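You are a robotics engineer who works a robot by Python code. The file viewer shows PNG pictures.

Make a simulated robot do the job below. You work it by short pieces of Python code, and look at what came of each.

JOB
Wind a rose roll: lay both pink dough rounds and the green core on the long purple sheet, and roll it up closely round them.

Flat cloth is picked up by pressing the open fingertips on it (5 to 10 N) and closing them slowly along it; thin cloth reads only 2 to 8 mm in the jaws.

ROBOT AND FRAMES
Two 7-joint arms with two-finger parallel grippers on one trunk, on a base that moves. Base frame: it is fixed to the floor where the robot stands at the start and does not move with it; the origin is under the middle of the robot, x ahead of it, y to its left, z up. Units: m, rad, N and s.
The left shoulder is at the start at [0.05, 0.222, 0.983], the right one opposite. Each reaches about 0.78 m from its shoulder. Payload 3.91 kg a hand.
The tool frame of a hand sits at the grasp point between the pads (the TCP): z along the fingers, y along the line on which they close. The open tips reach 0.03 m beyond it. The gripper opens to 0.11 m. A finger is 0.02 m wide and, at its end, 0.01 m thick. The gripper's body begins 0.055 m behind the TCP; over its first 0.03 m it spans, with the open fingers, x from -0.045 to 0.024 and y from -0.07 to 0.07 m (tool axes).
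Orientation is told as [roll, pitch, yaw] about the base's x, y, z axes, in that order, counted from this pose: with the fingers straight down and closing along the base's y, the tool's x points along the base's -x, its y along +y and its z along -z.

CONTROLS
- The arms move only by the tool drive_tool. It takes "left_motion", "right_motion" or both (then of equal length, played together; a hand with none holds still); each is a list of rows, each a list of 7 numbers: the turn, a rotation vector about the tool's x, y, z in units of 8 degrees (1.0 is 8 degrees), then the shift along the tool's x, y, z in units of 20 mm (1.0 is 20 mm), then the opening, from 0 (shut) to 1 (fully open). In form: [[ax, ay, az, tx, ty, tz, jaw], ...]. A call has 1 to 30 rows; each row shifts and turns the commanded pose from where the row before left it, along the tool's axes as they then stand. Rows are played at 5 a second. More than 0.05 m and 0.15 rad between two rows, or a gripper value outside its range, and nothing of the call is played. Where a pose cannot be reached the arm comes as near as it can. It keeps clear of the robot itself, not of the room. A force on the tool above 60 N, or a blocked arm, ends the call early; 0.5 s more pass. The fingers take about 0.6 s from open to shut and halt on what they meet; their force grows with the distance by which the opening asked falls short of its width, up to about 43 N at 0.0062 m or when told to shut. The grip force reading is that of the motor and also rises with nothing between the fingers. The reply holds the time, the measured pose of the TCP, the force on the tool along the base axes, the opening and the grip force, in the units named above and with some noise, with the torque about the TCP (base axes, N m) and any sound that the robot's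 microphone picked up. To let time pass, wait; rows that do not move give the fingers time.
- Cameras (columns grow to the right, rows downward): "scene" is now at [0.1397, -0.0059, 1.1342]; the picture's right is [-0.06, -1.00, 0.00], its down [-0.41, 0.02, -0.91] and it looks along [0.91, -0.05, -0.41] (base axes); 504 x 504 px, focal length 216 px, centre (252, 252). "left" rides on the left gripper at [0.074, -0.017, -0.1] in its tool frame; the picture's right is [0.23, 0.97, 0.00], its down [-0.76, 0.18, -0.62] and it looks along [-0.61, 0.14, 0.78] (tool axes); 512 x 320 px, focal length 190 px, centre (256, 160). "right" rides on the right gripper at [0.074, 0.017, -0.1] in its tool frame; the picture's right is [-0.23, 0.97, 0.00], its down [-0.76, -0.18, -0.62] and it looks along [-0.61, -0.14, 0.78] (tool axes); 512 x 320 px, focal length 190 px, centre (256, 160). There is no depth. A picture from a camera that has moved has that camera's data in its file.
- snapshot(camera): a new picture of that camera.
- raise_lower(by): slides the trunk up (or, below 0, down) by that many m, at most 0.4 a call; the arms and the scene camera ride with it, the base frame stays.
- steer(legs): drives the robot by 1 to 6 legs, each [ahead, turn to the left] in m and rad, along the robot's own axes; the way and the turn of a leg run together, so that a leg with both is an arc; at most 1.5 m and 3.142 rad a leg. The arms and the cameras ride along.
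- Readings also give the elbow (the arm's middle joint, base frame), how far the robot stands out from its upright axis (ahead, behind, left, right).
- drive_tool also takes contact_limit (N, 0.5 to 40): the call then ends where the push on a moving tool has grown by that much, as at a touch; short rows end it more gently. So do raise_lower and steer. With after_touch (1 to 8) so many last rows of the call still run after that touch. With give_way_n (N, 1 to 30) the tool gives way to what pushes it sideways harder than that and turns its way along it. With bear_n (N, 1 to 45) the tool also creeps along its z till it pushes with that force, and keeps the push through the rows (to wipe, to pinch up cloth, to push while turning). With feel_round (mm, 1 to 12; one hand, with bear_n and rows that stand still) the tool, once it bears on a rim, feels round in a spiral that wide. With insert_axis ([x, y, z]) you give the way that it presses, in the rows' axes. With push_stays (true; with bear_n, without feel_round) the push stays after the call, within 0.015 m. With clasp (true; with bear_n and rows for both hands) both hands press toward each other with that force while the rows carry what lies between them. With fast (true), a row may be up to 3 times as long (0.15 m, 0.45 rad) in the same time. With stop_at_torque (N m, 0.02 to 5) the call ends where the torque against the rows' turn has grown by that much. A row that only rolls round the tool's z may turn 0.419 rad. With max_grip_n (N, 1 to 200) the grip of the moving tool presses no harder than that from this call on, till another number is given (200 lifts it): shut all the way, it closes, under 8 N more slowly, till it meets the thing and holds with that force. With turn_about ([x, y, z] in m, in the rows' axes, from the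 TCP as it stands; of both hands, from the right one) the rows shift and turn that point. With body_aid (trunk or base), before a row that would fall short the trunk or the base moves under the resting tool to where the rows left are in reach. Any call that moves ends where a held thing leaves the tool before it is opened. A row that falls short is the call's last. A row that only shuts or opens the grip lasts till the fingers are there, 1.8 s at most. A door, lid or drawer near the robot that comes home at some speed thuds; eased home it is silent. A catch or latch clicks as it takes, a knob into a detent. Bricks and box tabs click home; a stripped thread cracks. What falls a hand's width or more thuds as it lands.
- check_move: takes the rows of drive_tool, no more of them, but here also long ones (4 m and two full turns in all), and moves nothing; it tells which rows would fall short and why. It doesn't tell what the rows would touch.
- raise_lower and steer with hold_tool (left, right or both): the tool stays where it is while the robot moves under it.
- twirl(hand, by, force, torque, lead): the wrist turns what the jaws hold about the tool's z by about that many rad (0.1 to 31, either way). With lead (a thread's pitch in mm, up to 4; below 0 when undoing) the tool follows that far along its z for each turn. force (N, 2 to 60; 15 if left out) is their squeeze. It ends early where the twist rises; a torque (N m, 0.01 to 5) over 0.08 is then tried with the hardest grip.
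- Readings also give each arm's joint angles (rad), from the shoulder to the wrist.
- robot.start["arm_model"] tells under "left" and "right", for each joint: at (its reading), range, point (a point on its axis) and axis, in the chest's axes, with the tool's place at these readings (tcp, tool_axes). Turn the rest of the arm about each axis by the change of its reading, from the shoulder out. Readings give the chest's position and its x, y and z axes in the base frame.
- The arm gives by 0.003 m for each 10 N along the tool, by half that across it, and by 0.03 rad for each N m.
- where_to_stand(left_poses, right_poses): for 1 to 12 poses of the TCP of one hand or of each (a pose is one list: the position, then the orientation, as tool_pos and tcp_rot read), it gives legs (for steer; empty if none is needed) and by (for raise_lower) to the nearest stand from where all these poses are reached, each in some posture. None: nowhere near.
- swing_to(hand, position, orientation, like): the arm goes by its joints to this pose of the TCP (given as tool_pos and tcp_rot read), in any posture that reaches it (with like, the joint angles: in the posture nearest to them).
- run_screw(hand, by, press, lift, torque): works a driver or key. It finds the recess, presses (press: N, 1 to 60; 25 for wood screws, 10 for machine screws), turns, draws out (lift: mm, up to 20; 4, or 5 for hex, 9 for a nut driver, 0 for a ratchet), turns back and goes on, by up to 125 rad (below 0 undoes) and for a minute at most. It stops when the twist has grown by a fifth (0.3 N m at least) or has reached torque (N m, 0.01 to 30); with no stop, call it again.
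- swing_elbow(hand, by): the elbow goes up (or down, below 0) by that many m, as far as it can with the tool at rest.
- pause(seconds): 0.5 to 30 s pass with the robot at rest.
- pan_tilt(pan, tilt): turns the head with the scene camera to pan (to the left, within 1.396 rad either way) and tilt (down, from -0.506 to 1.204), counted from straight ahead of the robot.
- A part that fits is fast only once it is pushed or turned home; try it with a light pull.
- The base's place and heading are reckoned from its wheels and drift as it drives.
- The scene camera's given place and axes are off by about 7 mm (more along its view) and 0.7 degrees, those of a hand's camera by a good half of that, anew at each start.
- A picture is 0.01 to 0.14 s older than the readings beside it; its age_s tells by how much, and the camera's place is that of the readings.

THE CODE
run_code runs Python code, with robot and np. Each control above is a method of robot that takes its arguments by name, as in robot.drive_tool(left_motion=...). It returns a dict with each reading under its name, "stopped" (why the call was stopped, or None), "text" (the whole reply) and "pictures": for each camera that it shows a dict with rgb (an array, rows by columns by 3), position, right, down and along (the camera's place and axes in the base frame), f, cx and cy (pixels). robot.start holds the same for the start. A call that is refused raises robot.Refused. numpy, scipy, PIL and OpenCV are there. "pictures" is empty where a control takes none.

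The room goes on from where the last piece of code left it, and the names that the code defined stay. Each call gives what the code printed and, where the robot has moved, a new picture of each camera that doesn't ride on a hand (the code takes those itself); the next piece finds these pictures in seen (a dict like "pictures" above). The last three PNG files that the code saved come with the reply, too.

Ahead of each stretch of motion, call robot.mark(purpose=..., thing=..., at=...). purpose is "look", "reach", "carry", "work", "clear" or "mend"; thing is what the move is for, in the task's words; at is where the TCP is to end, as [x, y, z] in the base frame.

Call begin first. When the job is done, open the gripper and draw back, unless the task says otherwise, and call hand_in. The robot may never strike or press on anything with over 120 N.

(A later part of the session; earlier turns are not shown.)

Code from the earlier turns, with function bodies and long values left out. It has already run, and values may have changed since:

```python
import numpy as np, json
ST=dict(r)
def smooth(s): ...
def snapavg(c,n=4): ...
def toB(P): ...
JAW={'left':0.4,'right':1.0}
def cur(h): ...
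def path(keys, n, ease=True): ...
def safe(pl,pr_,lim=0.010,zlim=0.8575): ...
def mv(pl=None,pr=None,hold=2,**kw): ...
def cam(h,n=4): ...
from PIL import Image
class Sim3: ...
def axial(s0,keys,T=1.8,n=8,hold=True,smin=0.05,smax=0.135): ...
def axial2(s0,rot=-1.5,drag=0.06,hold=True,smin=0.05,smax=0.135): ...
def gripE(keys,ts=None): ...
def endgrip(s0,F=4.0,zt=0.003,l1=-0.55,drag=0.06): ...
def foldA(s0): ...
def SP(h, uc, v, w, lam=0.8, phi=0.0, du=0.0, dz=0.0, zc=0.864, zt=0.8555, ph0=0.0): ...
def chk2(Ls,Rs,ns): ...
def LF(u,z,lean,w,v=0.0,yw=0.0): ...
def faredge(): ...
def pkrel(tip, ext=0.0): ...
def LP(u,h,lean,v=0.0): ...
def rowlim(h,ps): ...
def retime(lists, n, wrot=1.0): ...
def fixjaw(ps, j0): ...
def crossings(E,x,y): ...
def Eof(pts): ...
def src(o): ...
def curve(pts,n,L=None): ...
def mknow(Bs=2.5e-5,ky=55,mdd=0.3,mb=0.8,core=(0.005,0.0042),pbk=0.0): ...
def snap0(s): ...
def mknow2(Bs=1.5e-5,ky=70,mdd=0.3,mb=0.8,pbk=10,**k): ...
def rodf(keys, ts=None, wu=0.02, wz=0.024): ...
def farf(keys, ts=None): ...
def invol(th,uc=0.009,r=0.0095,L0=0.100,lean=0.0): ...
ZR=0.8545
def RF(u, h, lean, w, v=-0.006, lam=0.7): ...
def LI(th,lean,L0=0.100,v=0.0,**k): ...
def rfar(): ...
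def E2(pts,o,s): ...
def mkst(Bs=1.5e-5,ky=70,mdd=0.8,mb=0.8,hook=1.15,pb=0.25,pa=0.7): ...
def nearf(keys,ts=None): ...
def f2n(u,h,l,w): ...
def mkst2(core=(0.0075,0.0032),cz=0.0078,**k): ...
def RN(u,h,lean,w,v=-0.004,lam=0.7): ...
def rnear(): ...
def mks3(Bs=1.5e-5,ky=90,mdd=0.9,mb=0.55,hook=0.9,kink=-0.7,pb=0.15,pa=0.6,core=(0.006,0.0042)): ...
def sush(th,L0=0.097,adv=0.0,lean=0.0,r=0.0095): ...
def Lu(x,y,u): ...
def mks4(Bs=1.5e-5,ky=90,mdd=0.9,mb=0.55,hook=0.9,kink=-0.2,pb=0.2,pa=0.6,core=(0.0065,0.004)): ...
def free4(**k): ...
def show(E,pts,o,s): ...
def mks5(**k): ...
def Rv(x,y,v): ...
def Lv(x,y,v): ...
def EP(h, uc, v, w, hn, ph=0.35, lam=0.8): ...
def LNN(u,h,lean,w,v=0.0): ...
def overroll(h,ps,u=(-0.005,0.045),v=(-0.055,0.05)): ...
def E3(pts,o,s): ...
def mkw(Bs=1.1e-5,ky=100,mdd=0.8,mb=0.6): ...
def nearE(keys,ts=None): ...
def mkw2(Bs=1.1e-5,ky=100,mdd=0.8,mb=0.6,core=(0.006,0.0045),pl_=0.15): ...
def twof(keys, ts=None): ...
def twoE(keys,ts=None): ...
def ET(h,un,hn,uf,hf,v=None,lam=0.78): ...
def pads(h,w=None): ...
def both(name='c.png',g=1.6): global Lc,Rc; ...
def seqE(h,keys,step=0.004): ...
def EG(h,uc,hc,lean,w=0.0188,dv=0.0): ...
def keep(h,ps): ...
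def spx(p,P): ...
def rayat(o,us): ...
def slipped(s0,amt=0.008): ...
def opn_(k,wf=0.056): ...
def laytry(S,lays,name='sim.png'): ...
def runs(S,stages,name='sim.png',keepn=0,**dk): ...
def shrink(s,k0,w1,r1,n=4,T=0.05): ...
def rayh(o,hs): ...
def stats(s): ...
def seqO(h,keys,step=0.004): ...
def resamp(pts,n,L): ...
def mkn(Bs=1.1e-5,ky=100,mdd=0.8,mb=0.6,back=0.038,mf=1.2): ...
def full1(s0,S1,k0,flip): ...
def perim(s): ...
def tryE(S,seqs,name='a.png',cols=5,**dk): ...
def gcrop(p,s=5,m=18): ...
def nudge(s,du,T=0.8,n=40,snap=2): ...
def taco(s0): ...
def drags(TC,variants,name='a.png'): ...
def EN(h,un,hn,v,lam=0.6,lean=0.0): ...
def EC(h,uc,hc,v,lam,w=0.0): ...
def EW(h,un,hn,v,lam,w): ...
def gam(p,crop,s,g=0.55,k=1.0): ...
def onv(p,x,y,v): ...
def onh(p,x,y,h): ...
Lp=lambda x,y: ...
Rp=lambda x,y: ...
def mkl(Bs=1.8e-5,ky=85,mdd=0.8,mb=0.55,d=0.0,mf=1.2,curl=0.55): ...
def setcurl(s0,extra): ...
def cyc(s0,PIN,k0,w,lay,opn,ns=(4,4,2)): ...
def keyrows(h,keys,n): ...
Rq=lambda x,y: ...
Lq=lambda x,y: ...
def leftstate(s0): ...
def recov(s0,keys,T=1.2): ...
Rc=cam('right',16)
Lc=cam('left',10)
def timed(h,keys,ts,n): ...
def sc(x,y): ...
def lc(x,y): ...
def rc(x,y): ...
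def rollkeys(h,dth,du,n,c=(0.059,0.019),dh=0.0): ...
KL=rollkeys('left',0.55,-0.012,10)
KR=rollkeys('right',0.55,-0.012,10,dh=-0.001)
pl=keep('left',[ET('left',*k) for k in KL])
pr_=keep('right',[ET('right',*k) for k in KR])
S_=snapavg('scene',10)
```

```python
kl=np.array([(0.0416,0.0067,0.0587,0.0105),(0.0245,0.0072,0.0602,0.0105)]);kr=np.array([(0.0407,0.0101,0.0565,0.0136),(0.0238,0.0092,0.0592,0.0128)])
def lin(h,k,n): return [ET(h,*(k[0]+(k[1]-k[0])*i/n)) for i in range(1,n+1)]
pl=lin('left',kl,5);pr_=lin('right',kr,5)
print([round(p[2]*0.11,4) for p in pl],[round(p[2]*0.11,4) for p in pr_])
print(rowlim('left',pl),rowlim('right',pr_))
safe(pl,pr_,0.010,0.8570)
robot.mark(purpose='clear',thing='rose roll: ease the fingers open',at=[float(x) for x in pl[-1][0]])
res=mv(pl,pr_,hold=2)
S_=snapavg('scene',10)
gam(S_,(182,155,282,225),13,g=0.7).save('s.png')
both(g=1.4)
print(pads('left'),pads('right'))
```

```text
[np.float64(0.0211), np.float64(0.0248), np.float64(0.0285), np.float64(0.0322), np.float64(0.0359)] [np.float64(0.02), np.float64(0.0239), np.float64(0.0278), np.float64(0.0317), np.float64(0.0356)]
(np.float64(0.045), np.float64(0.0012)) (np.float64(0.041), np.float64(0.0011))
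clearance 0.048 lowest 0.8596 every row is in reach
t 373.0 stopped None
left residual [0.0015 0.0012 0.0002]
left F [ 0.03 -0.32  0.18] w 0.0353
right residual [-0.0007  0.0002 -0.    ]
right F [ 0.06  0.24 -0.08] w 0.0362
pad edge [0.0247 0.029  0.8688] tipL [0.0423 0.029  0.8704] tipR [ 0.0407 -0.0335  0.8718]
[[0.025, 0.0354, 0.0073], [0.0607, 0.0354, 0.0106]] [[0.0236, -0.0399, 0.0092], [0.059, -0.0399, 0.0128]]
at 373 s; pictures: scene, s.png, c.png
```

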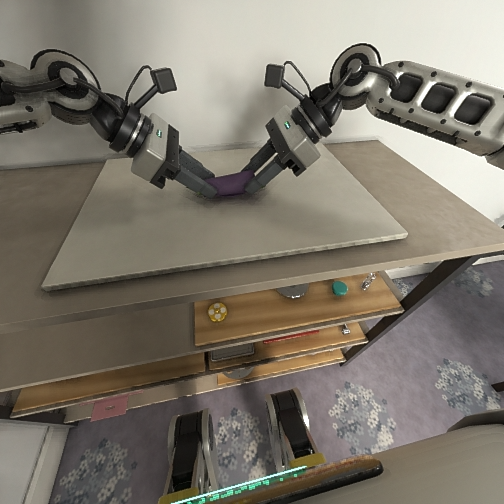

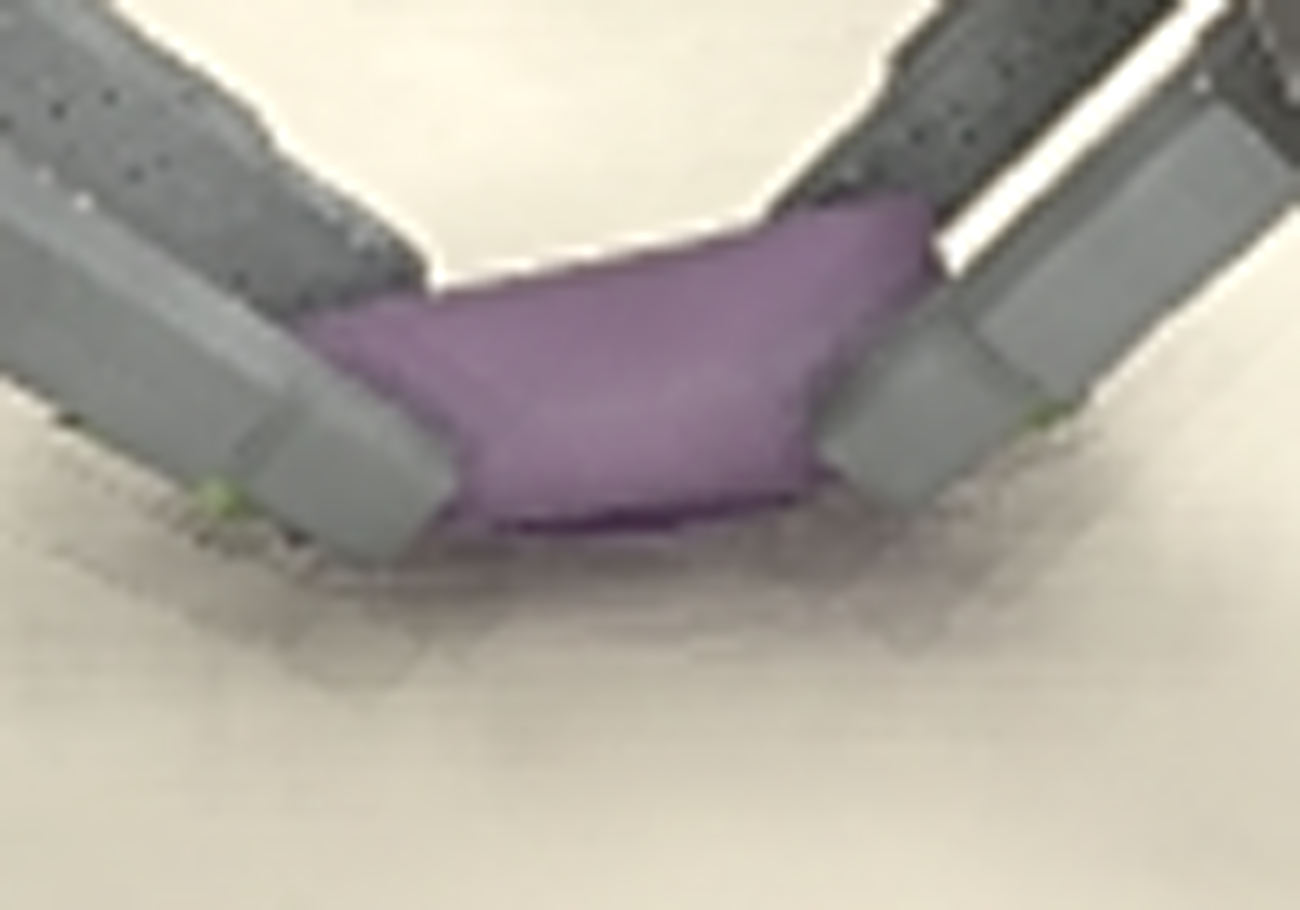

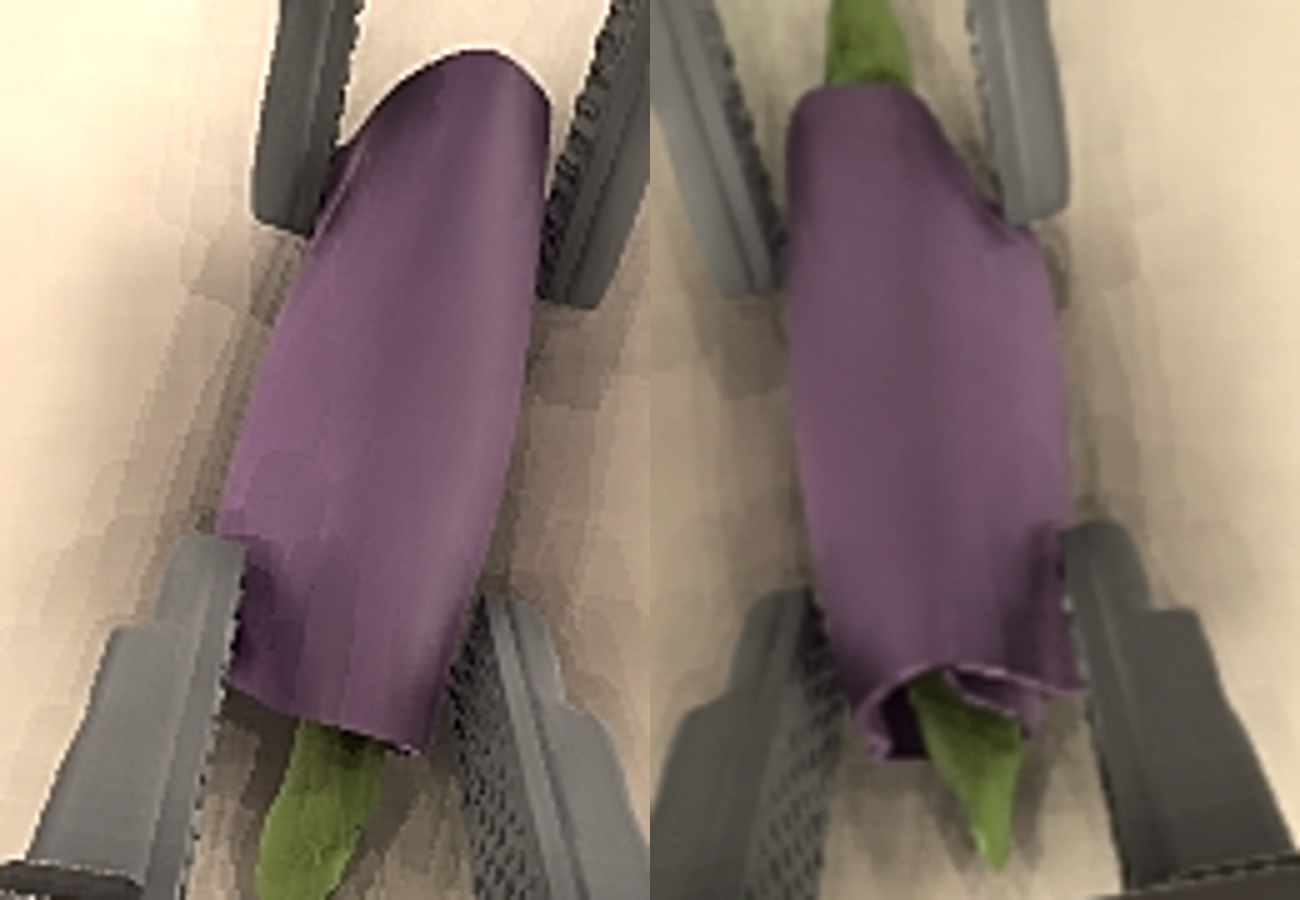

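```python
for nm,(x,y) in dict(tip=(600,533),wall=(620,512),top=(600,265),topL=(300,317),topR=(920,195)).items():
    print(nm,rayh(sc(x,y),[0.002,0.005,0.01,0.02,0.03,0.04]))
for nm,o in dict(wallLm=lc(525,380),wallLl=lc(480,590),wallLr=lc(540,260),backLm=lc(255,380),backLl=lc(218,525),wallRm=rc(790,400),wallRr=rc(815,590),wallRl=rc(787,250),backRm=rc(1060,400),backRr=rc(1068,520),
   edgeLf=lc(420,755),edgeLb=lc(230,680),edgeLt=lc(330,725),edgeRf=rc(885,758),edgeRb=rc(1085,690),edgeRt=rc(950,665),coreRt=rc(995,868),coreRa=rc(915,690),coreRb=rc(1020,725),coreLa=lc(297,725),coreLb=lc(385,760)).items():
    print(nm,rayh(o,[0.005,0.01,0.02,0.03]))
gam(Lc,(196,20,326,240),5,g=0.7).save('l.png');gam(Rc,(186,5,316,225),5,g=0.7).save('r.png')
```

```text
tip [[0.0277, 0.0042, 0.002], [0.0233, 0.0045, 0.005], [0.0159, 0.0049, 0.01], [0.0011, 0.0058, 0.02], [-0.0137, 0.0067, 0.03], [-0.0286, 0.0076, 0.04]]
wall [[0.0325, 0.0007, 0.002], [0.028, 0.001, 0.005], [0.0205, 0.0015, 0.01], [0.0055, 0.0026, 0.02], [-0.0095, 0.0036, 0.03], [-0.0245, 0.0047, 0.04]]
top [[0.1037, -0.0047, 0.002], [0.0983, -0.0043, 0.005], [0.0893, -0.0037, 0.01], [0.0713, -0.0024, 0.02], [0.0534, -0.0011, 0.03], [0.0354, 0.0001, 0.04]]
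topL [[0.0966, 0.0448, 0.002], [0.0913, 0.0445, 0.005], [0.0825, 0.0441, 0.01], [0.0648, 0.0434, 0.02], [0.0472, 0.0426, 0.03], [0.0295, 0.0418, 0.04]]
topR [[0.1164, -0.061, 0.002], [0.1108, -0.06, 0.005], [0.1016, -0.0581, 0.01], [0.0831, -0.0545, 0.02], [0.0646, -0.0509, 0.03], [0.0461, -0.0473, 0.04]]
wallLm [[0.0194, -0.0243, 0.005], [0.0202, -0.0214, 0.01], [0.0219, -0.0156, 0.02], [0.0235, -0.0098, 0.03]]
wallLl [[0.0215, 0.0161, 0.005], [0.0222, 0.0177, 0.01], [0.0238, 0.021, 0.02], [0.0253, 0.0243, 0.03]]
wallLr [[0.0201, -0.0481, 0.005], [0.0209, -0.0445, 0.01], [0.0225, -0.0372, 0.02], [0.0241, -0.03, 0.03]]
backLm [[0.0673, -0.0143, 0.005], [0.0666, -0.0117, 0.01], [0.0653, -0.0065, 0.02], [0.064, -0.0013, 0.03]]
backLl [[0.0687, 0.0133, 0.005], [0.068, 0.0151, 0.01], [0.0666, 0.0185, 0.02], [0.0652, 0.022, 0.03]]
wallRm [[0.0213, 0.0136, 0.005], [0.022, 0.0108, 0.01], [0.0234, 0.0052, 0.02], [0.0248, -0.0005, 0.03]]
wallRr [[0.0204, -0.021, 0.005], [0.0211, -0.0227, 0.01], [0.0226, -0.0261, 0.02], [0.024, -0.0295, 0.03]]
wallRl [[0.025, 0.0415, 0.005], [0.0256, 0.0378, 0.01], [0.0267, 0.0304, 0.02], [0.0279, 0.023, 0.03]]
backRm [[0.0673, 0.0042, 0.005], [0.0666, 0.0017, 0.01], [0.065, -0.0033, 0.02], [0.0635, -0.0083, 0.03]]
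backRr [[0.0648, -0.017, 0.005], [0.0641, -0.0189, 0.01], [0.0627, -0.0225, 0.02], [0.0614, -0.0262, 0.03]]
edgeLf [[0.0272, 0.0469, 0.005], [0.0278, 0.0476, 0.01], [0.029, 0.049, 0.02], [0.0302, 0.0503, 0.03]]
edgeLb [[0.0616, 0.04, 0.005], [0.0611, 0.0409, 0.01], [0.0601, 0.0427, 0.02], [0.0592, 0.0445, 0.03]]
edgeLt [[0.0434, 0.0446, 0.005], [0.0435, 0.0453, 0.01], [0.0436, 0.0468, 0.02], [0.0438, 0.0484, 0.03]]
edgeRf [[0.0275, -0.0516, 0.005], [0.028, -0.0524, 0.01], [0.029, -0.0538, 0.02], [0.0301, -0.0553, 0.03]]
edgeRb [[0.0622, -0.0463, 0.005], [0.0616, -0.0472, 0.01], [0.0604, -0.049, 0.02], [0.0592, -0.0508, 0.03]]
edgeRt [[0.0409, -0.038, 0.005], [0.041, -0.0392, 0.01], [0.0411, -0.0415, 0.02], [0.0413, -0.0439, 0.03]]
coreRt [[0.0424, -0.0727, 0.005], [0.0424, -0.0728, 0.01], [0.0425, -0.0729, 0.02], [0.0426, -0.073, 0.03]]
coreRa [[0.0344, -0.0412, 0.005], [0.0347, -0.0423, 0.01], [0.0352, -0.0444, 0.02], [0.0358, -0.0465, 0.03]]
coreRb [[0.0506, -0.0502, 0.005], [0.0504, -0.0509, 0.01], [0.0499, -0.0525, 0.02], [0.0494, -0.054, 0.03]]
coreLa [[0.0489, 0.0456, 0.005], [0.0489, 0.0463, 0.01], [0.0487, 0.0478, 0.02], [0.0485, 0.0492, 0.03]]
coreLb [[0.0331, 0.0488, 0.005], [0.0335, 0.0495, 0.01], [0.0343, 0.0507, 0.02], [0.0351, 0.052, 0.03]]
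at 373 s; pictures: l.png, r.png
```

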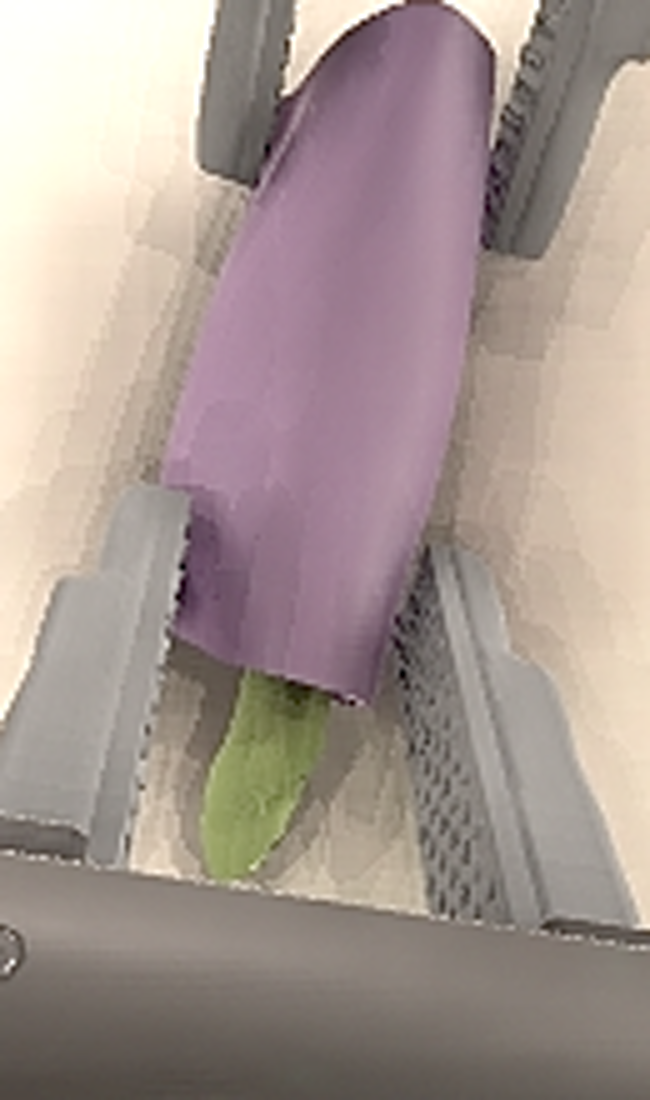

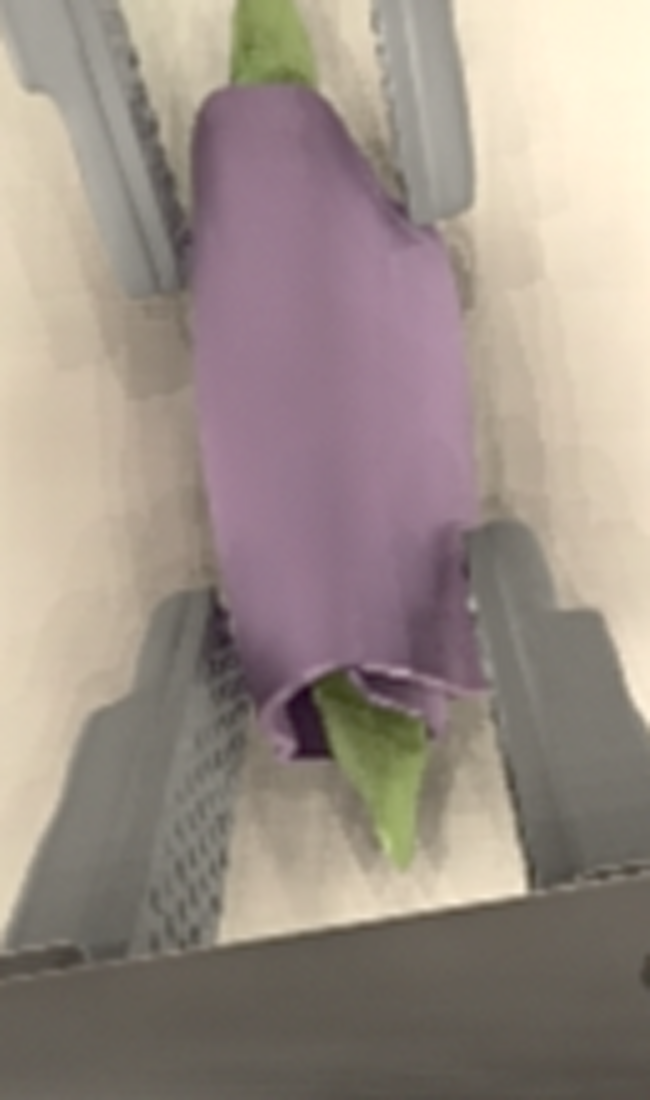

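```python
kl=np.array([(0.025,0.0073,0.0607,0.0106),(0.012,0.011,0.073,0.011)]);kr=np.array([(0.0236,0.0092,0.059,0.0128),(0.011,0.012,0.072,0.012)])
pl=lin('left',kl,6);pr_=lin('right',kr,6)
print([round(p[2]*0.11,4) for p in pl],[round(p[2]*0.11,4) for p in pr_])
safe(pl,pr_,0.010,0.8570)
robot.mark(purpose='clear',thing='rose roll: let go',at=[float(x) for x in pl[-1][0]])
res=mv(pl,pr_,hold=2)
S_=snapavg('scene',10)
gam(S_,(182,155,282,225),13,g=0.7).save('s.png')
both(g=1.4)
print(pads('left'),pads('right'))
```

```text
[np.float64(0.04), np.float64(0.0442), np.float64(0.0484), np.float64(0.0526), np.float64(0.0568), np.float64(0.061)] [np.float64(0.0398), np.float64(0.044), np.float64(0.0482), np.float64(0.0525), np.float64(0.0567), np.float64(0.061)]
clearance 0.048 lowest 0.8617 every row is in reach
t 374.8 stopped None
left residual [ 0.0006 -0.0002 -0.0004]
left F [ 0.02  0.04 -0.49] w 0.0614
right residual [-0.0004  0.001  -0.0007]
right F [0.1  0.11 0.38] w 0.0611
pad edge [0.012  0.0285 0.8724] tipL [0.0427 0.0285 0.8724] tipR [ 0.0414 -0.0333  0.8726]
[[0.0122, 0.0349, 0.0109], [0.0732, 0.0349, 0.0109]] [[0.0109, -0.0397, 0.0117], [0.0719, -0.0397, 0.0118]]
at 375 s; pictures: scene, s.png, c.png
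```

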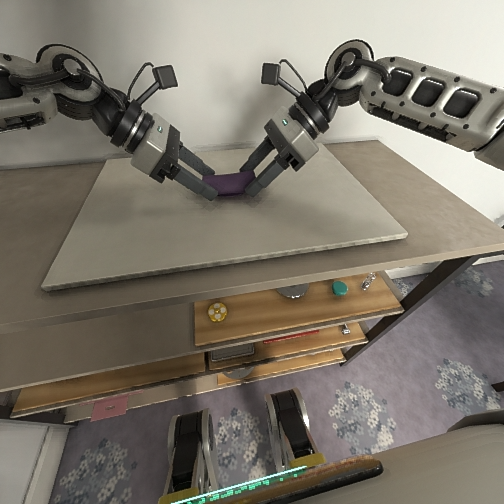

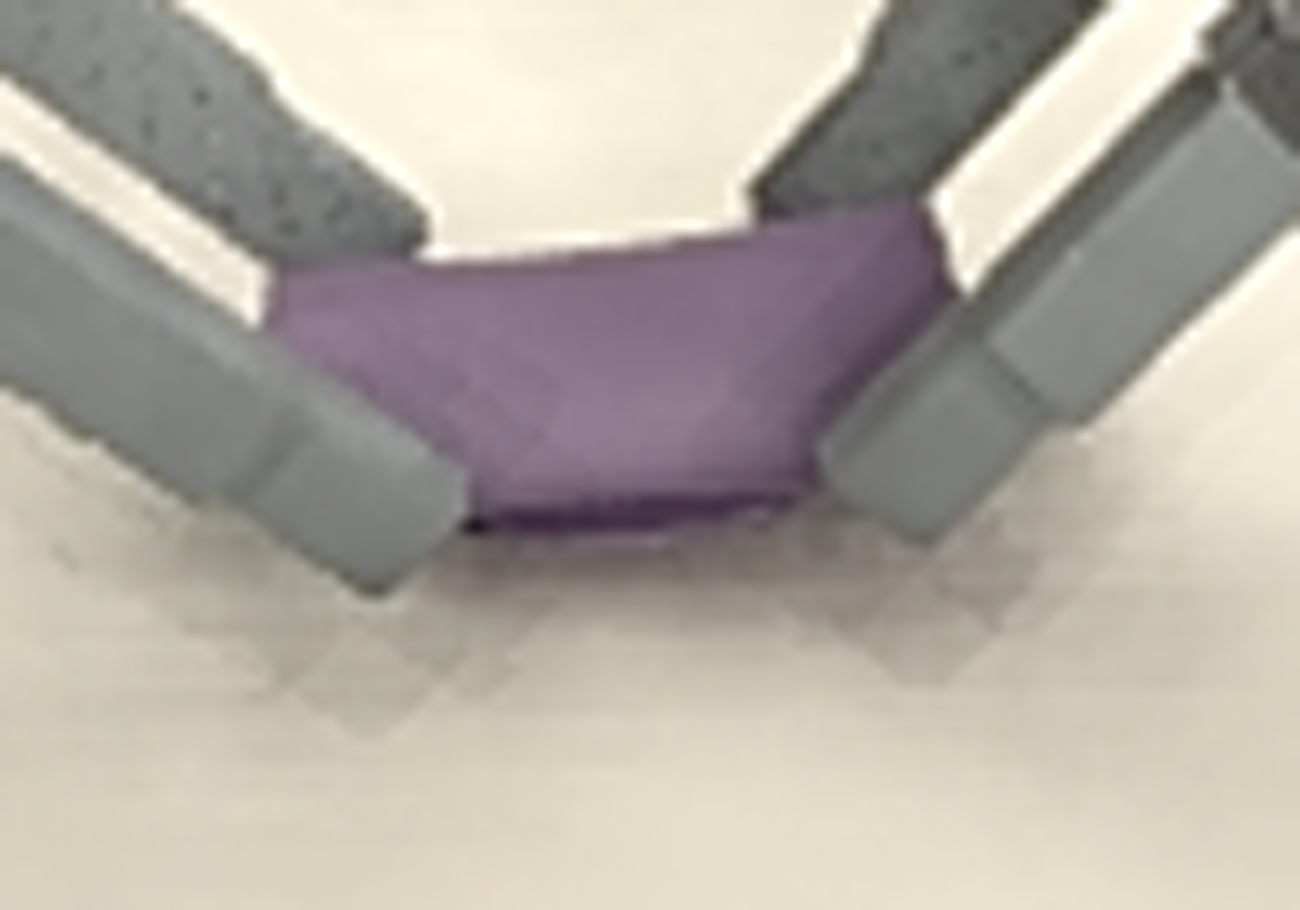

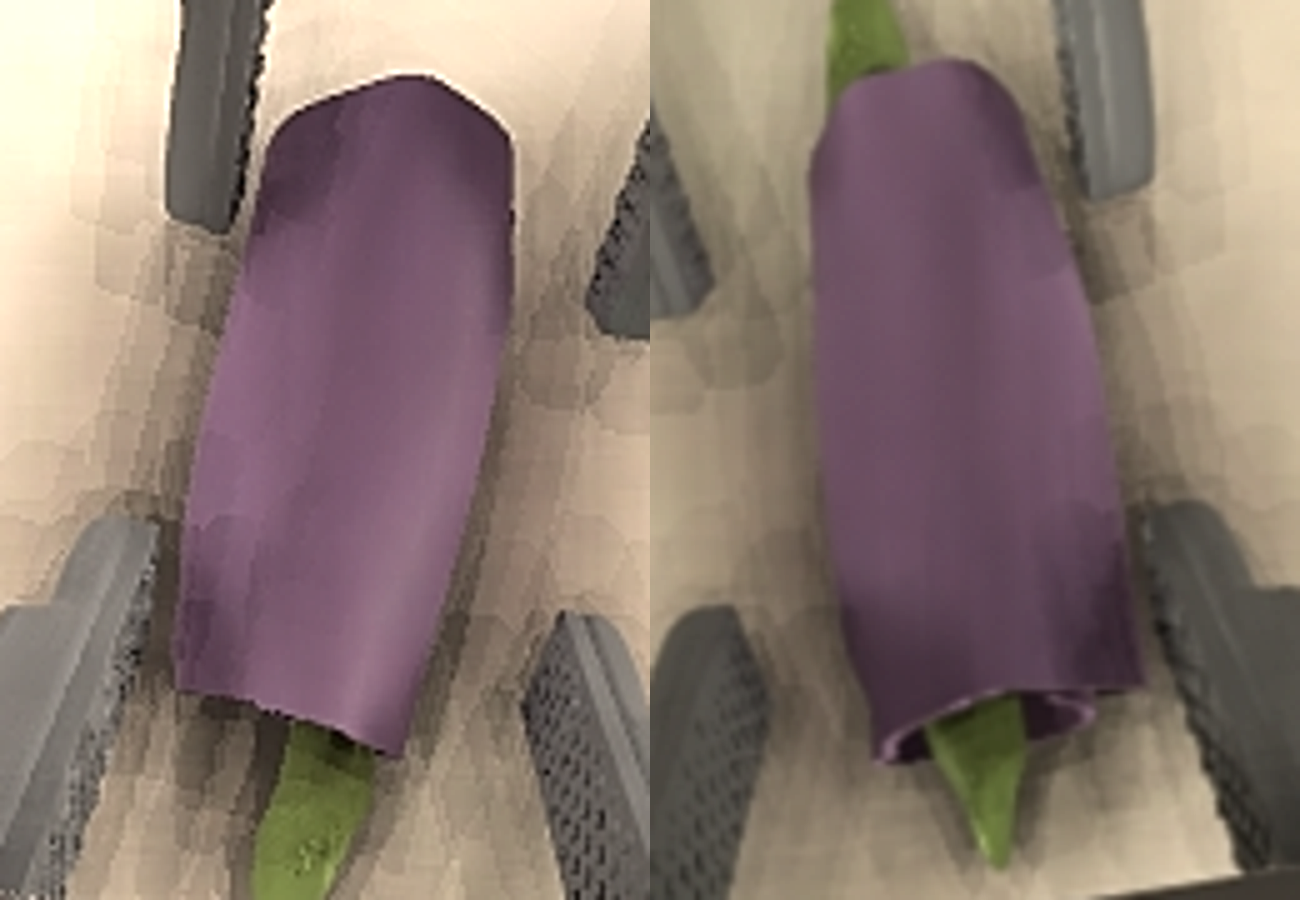

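```python
for nm,(x,y) in dict(tip=(600,533),wall=(620,497),top=(600,250),topL=(275,265),topR=(920,200)).items():
    print(nm,rayh(sc(x,y),[0.002,0.005,0.01,0.02,0.03,0.04]))
for nm,o in dict(wallLm=lc(493,390),wallLl=lc(440,620),wallLr=lc(514,230),backLm=lc(208,370),backLl=lc(180,590),wallRm=rc(818,420),wallRr=rc(845,640),wallRl=rc(810,200),backRm=rc(1103,400),backRr=rc(1135,620),
   edgeLf=lc(402,757),edgeLb=lc(177,688),edgeLt=lc(290,712),edgeRf=rc(880,762),edgeRb=rc(1142,685),edgeRt=rc(1000,690),inR=rc(1095,712),coreRt=rc(997,868),coreRa=rc(928,735),coreRb=rc(1027,740),coreLa=lc(288,735),coreLb=lc(374,770)).items():
    print(nm,rayh(o,[0.005,0.01,0.02,0.03]))
gam(Lc,(196,20,326,240),5,g=0.7).save('l.png');gam(Rc,(226,125,306,185),14,g=0.5).save('r.png')
```

```text
tip [[0.0278, 0.0041, 0.002], [0.0233, 0.0044, 0.005], [0.0159, 0.0048, 0.01], [0.0011, 0.0057, 0.02], [-0.0137, 0.0066, 0.03], [-0.0285, 0.0075, 0.04]]
wall [[0.0365, 0.0001, 0.002], [0.0319, 0.0004, 0.005], [0.0243, 0.0009, 0.01], [0.0092, 0.002, 0.02], [-0.006, 0.0031, 0.03], [-0.0212, 0.0041, 0.04]]
top [[0.1085, -0.0054, 0.002], [0.1031, -0.005, 0.005], [0.094, -0.0043, 0.01], [0.0758, -0.003, 0.02], [0.0577, -0.0017, 0.03], [0.0395, -0.0004, 0.04]]
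topL [[0.1138, 0.0479, 0.002], [0.1083, 0.0476, 0.005], [0.0991, 0.0472, 0.01], [0.0808, 0.0463, 0.02], [0.0624, 0.0454, 0.03], [0.044, 0.0444, 0.04]]
topR [[0.1148, -0.0608, 0.002], [0.1092, -0.0597, 0.005], [0.1, -0.0579, 0.01], [0.0816, -0.0543, 0.02], [0.0632, -0.0507, 0.03], [0.0448, -0.0471, 0.04]]
wallLm [[0.0235, -0.0237, 0.005], [0.0247, -0.0209, 0.01], [0.0269, -0.0152, 0.02], [0.0292, -0.0095, 0.03]]
wallLl [[0.0264, 0.0214, 0.005], [0.0274, 0.0228, 0.01], [0.0295, 0.0257, 0.02], [0.0316, 0.0286, 0.03]]
wallLr [[0.0245, -0.0562, 0.005], [0.0256, -0.0524, 0.01], [0.0278, -0.0447, 0.02], [0.03, -0.037, 0.03]]
backLm [[0.0749, -0.0143, 0.005], [0.0745, -0.0118, 0.01], [0.0736, -0.0066, 0.02], [0.0727, -0.0015, 0.03]]
backLl [[0.0722, 0.0258, 0.005], [0.0718, 0.0271, 0.01], [0.0711, 0.0297, 0.02], [0.0703, 0.0324, 0.03]]
wallRm [[0.0246, 0.0105, 0.005], [0.0257, 0.0078, 0.01], [0.0279, 0.0024, 0.02], [0.0301, -0.0031, 0.03]]
wallRr [[0.023, -0.0296, 0.005], [0.0242, -0.031, 0.01], [0.0265, -0.0339, 0.02], [0.0287, -0.0367, 0.03]]
wallRl [[0.0297, 0.0517, 0.005], [0.0306, 0.0477, 0.01], [0.0325, 0.0397, 0.02], [0.0343, 0.0316, 0.03]]
backRm [[0.0736, 0.0017, 0.005], [0.0731, -0.0007, 0.01], [0.0721, -0.0056, 0.02], [0.0712, -0.0104, 0.03]]
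backRr [[0.0717, -0.0365, 0.005], [0.0712, -0.0377, 0.01], [0.0704, -0.0401, 0.02], [0.0696, -0.0425, 0.03]]
edgeLf [[0.0291, 0.0469, 0.005], [0.0301, 0.0476, 0.01], [0.032, 0.0489, 0.02], [0.0339, 0.0503, 0.03]]
edgeLb [[0.0694, 0.0426, 0.005], [0.0691, 0.0434, 0.01], [0.0686, 0.045, 0.02], [0.068, 0.0466, 0.03]]
edgeLt [[0.0498, 0.0429, 0.005], [0.0501, 0.0437, 0.01], [0.0508, 0.0453, 0.02], [0.0514, 0.0469, 0.03]]
edgeRf [[0.0256, -0.0516, 0.005], [0.0267, -0.0523, 0.01], [0.0288, -0.0538, 0.02], [0.0309, -0.0552, 0.03]]
edgeRb [[0.0707, -0.0473, 0.005], [0.0703, -0.0482, 0.01], [0.0696, -0.0499, 0.02], [0.0688, -0.0516, 0.03]]
edgeRt [[0.0478, -0.0435, 0.005], [0.0481, -0.0445, 0.01], [0.0488, -0.0465, 0.02], [0.0495, -0.0484, 0.03]]
inR [[0.0625, -0.0502, 0.005], [0.0624, -0.051, 0.01], [0.0621, -0.0525, 0.02], [0.0619, -0.054, 0.03]]
coreRt [[0.0421, -0.0726, 0.005], [0.0426, -0.0726, 0.01], [0.0437, -0.0727, 0.02], [0.0448, -0.0728, 0.03]]
coreRa [[0.0345, -0.0487, 0.005], [0.0353, -0.0495, 0.01], [0.0368, -0.0511, 0.02], [0.0384, -0.0527, 0.03]]
coreRb [[0.0507, -0.0527, 0.005], [0.051, -0.0533, 0.01], [0.0515, -0.0547, 0.02], [0.052, -0.0561, 0.03]]
coreLa [[0.0494, 0.0469, 0.005], [0.0498, 0.0476, 0.01], [0.0505, 0.0489, 0.02], [0.0511, 0.0503, 0.03]]
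coreLb [[0.0336, 0.0501, 0.005], [0.0345, 0.0507, 0.01], [0.0361, 0.0518, 0.02], [0.0377, 0.053, 0.03]]
at 375 s; pictures: l.png, r.png
```

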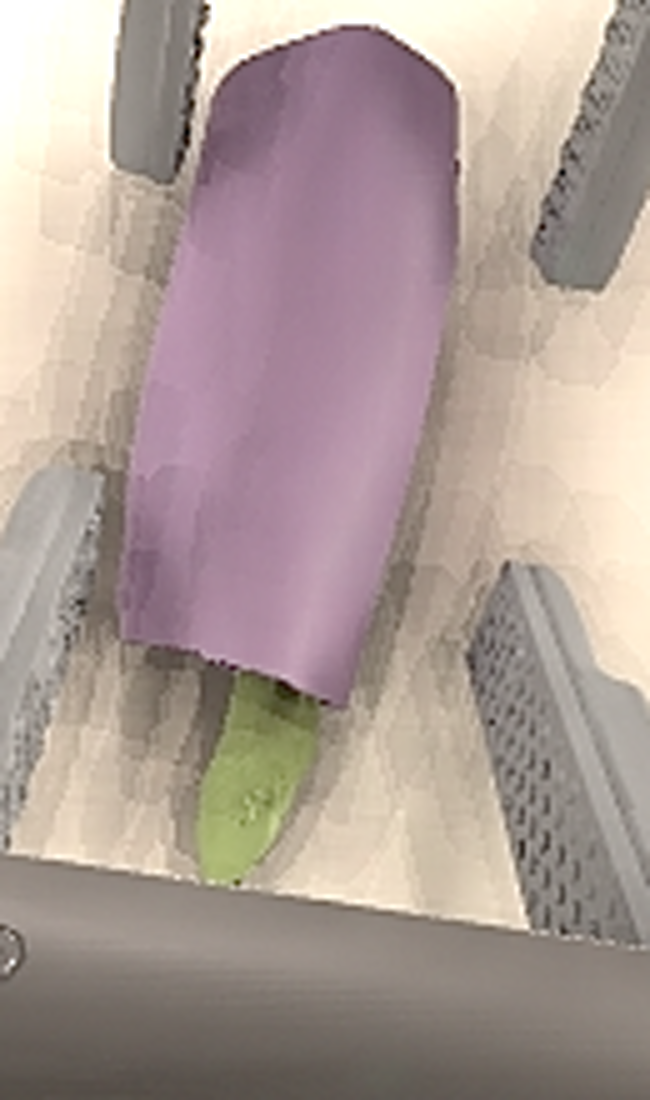

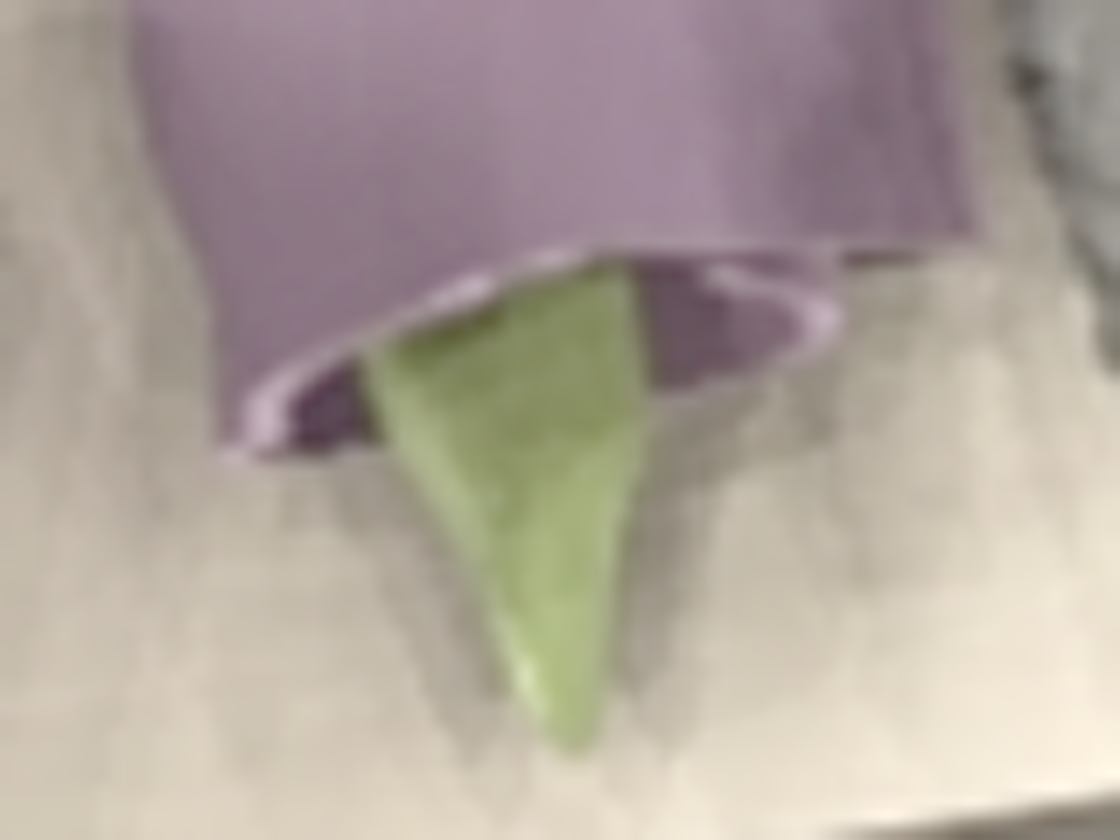

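```python
gam(Rc,(212,0,272,40),16,g=0.6).save('r.png')
gam(Lc,(226,140,286,205),14,g=0.6).save('l.png')
print(rayh((Lc,196+222/5,20+882/5),[0.002,0.005,0.01,0.015]))
print(rayh((Lc,196+198/5,20+820/5),[0.002,0.005,0.01,0.015]),rayh((Lc,196+292/5,20+810/5),[0.002,0.005,0.01,0.015]))
```

```text
[[0.045, 0.0803, 0.002], [0.0453, 0.0801, 0.005], [0.0458, 0.0798, 0.01], [0.0462, 0.0794, 0.015]]
[[0.051, 0.0707, 0.002], [0.0512, 0.0706, 0.005], [0.0514, 0.0706, 0.01], [0.0517, 0.0705, 0.015]] [[0.0352, 0.0662, 0.002], [0.0356, 0.0663, 0.005], [0.0364, 0.0663, 0.01], [0.0372, 0.0664, 0.015]]
at 375 s; pictures: r.png, l.png
```

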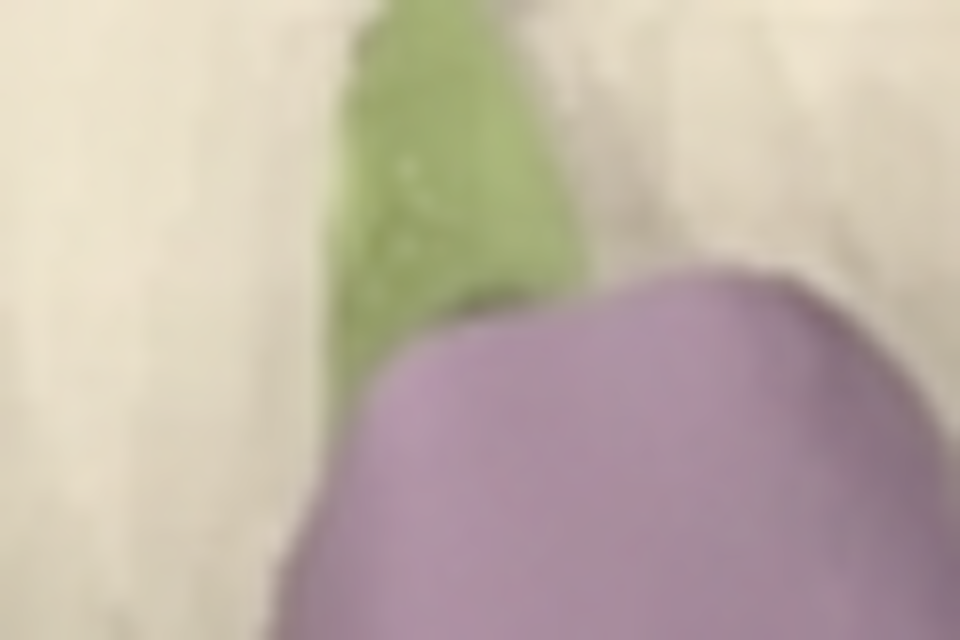

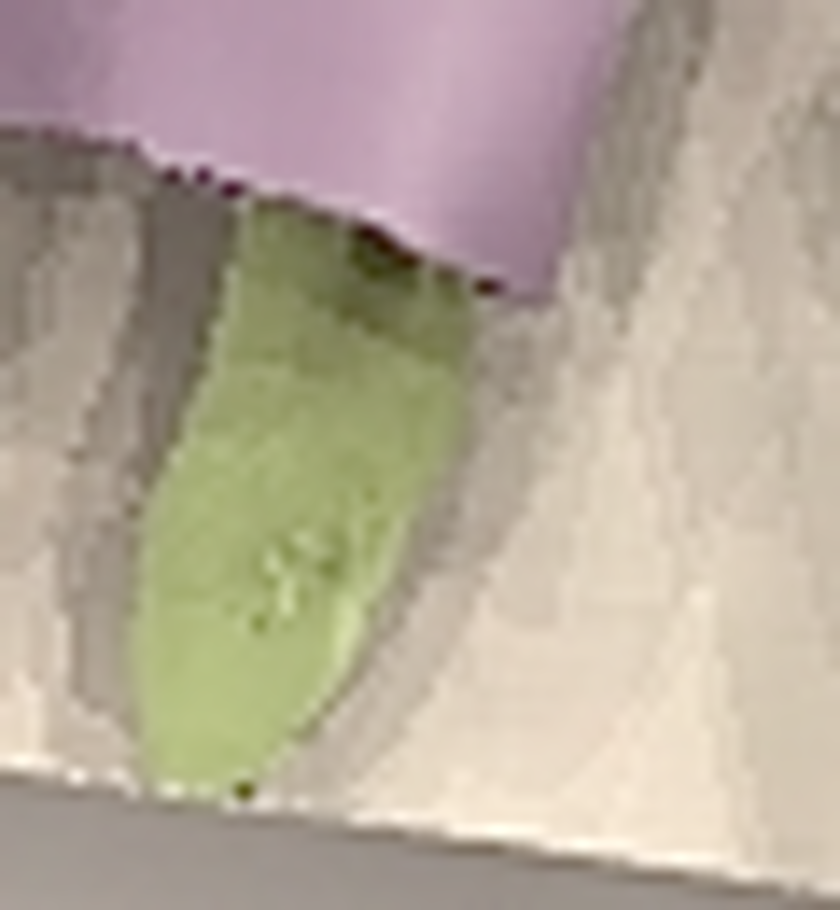

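```python
def EC(h,uc,hn,v,lam,w): return EW(h,uc-w/2,hn,v,lam,w)
kl=[cur('left'),EC('left',0.043,0.027,0.060,0.85,0.052),EC('left',0.044,0.027,0.086,0.96,0.018),EC('left',0.045,0.012,0.101,1.04,0.0),EC('left',0.045,0.002,0.096,1.06,0.0)]
kr=[cur('right'),EC('right',0.042,0.027,-0.062,0.85,0.052),EC('right',0.0425,0.027,-0.082,0.96,0.018),EC('right',0.043,0.012,-0.093,1.04,0.0),EC('right',0.043,0.002,-0.088,1.06,0.0)]
pl=fixjaw(path(kl,12),JAW['left']);pr_=fixjaw(path(kr,12),JAW['right'])
for a,b in zip(pl,pr_):
    print((toB(a[0]+a[1]@np.array([-0.009,0,0.03]))-[0,0,ZR]).round(4),round(a[2]*.11,4),(toB(b[0]+b[1]@np.array([-0.009,0,0.03]))-[0,0,ZR]).round(4),round(b[2]*.11,4))
print(rowlim('left',pl),rowlim('right',pr_))
safe(pl,pr_,0.010,0.8550)
```

```text
[0.0427 0.0386 0.0151] 0.061 [ 0.0415 -0.043   0.015 ] 0.061
[0.0427 0.044  0.0198] 0.061 [ 0.0416 -0.0477  0.0194] 0.061
[0.0428 0.0508 0.0246] 0.0568 [ 0.0418 -0.0536  0.0238] 0.0571
[0.043  0.0585 0.0275] 0.0529 [ 0.042  -0.0602  0.0267] 0.0532
[0.0432 0.067  0.028 ] 0.0455 [ 0.0421 -0.0674  0.0273] 0.0458
[0.0435 0.076  0.0281] 0.0328 [ 0.0423 -0.0749  0.0274] 0.032
[0.0439 0.0843 0.0278] 0.0202 [ 0.0425 -0.0814  0.0271] 0.019
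[0.0444 0.092  0.0254] 0.0108 [ 0.0427 -0.0872  0.024 ] 0.0096
[0.0448 0.0987 0.0192] 0.0 [ 0.0429 -0.0918  0.0175] 0.0
[0.045  0.101  0.0128] 0.0 [ 0.043  -0.0929  0.0113] 0.0
[0.045  0.099  0.0072] 0.0 [ 0.043  -0.0907  0.006 ] 0.0
[0.045  0.096  0.0027] 0.0 [ 0.043 -0.088  0.002] 0.0
(np.float64(0.038), np.float64(0.0101)) (np.float64(0.041), np.float64(0.0089))
clearance 0.0548 lowest 0.8556 every row is in reach
at 375 s; pictures: scene
```

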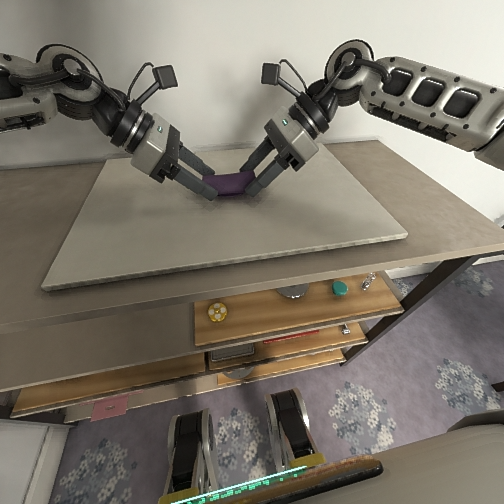

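```python
robot.mark(purpose='mend',thing='green core: bring the shut fingertips to its two protruding ends',at=[float(x) for x in pl[-1][0]])
res=mv(pl,pr_,hold=2)
S_=snapavg('scene',10)
gam(S_,(182,155,282,225),13,g=0.7).save('s.png')
Lc=cam('left',6);Rc=cam('right',6)
def both2(name='c.png',g=0.7):
    im=Image.new('RGB',(1300,900));im.paste(gam(Lc,(185,0,315,180),5,g=g,k=0.9),(0,0));im.paste(gam(Rc,(197,0,327,180),5,g=g,k=0.9),(650,0));im.save(name)
def lc(x,y): return (Lc,185+x/5,y/5)
def rc(x,y): return (Rc,197+(x-650)/5,y/5)
both2()
print(pads('left'),pads('right'))
```

```text
t 378.1 stopped None
left residual [-0.0004 -0.0011  0.0005]
left F [0.04 0.07 0.35] w 0.021
right residual [0.0007 0.0001 0.0007]
right F [-0.02  0.11 -0.16] w 0.022
pad edge [0.0344 0.0912 0.8652] tipL [0.0449 0.0912 0.8652] tipR [ 0.0433 -0.0836  0.8646]
[[0.0449, 0.0956, 0.0022], [0.0449, 0.0956, 0.0022]] [[0.0433, -0.0879, 0.0022], [0.0433, -0.0879, 0.0022]]
at 379 s; pictures: scene, s.png, c.png
```

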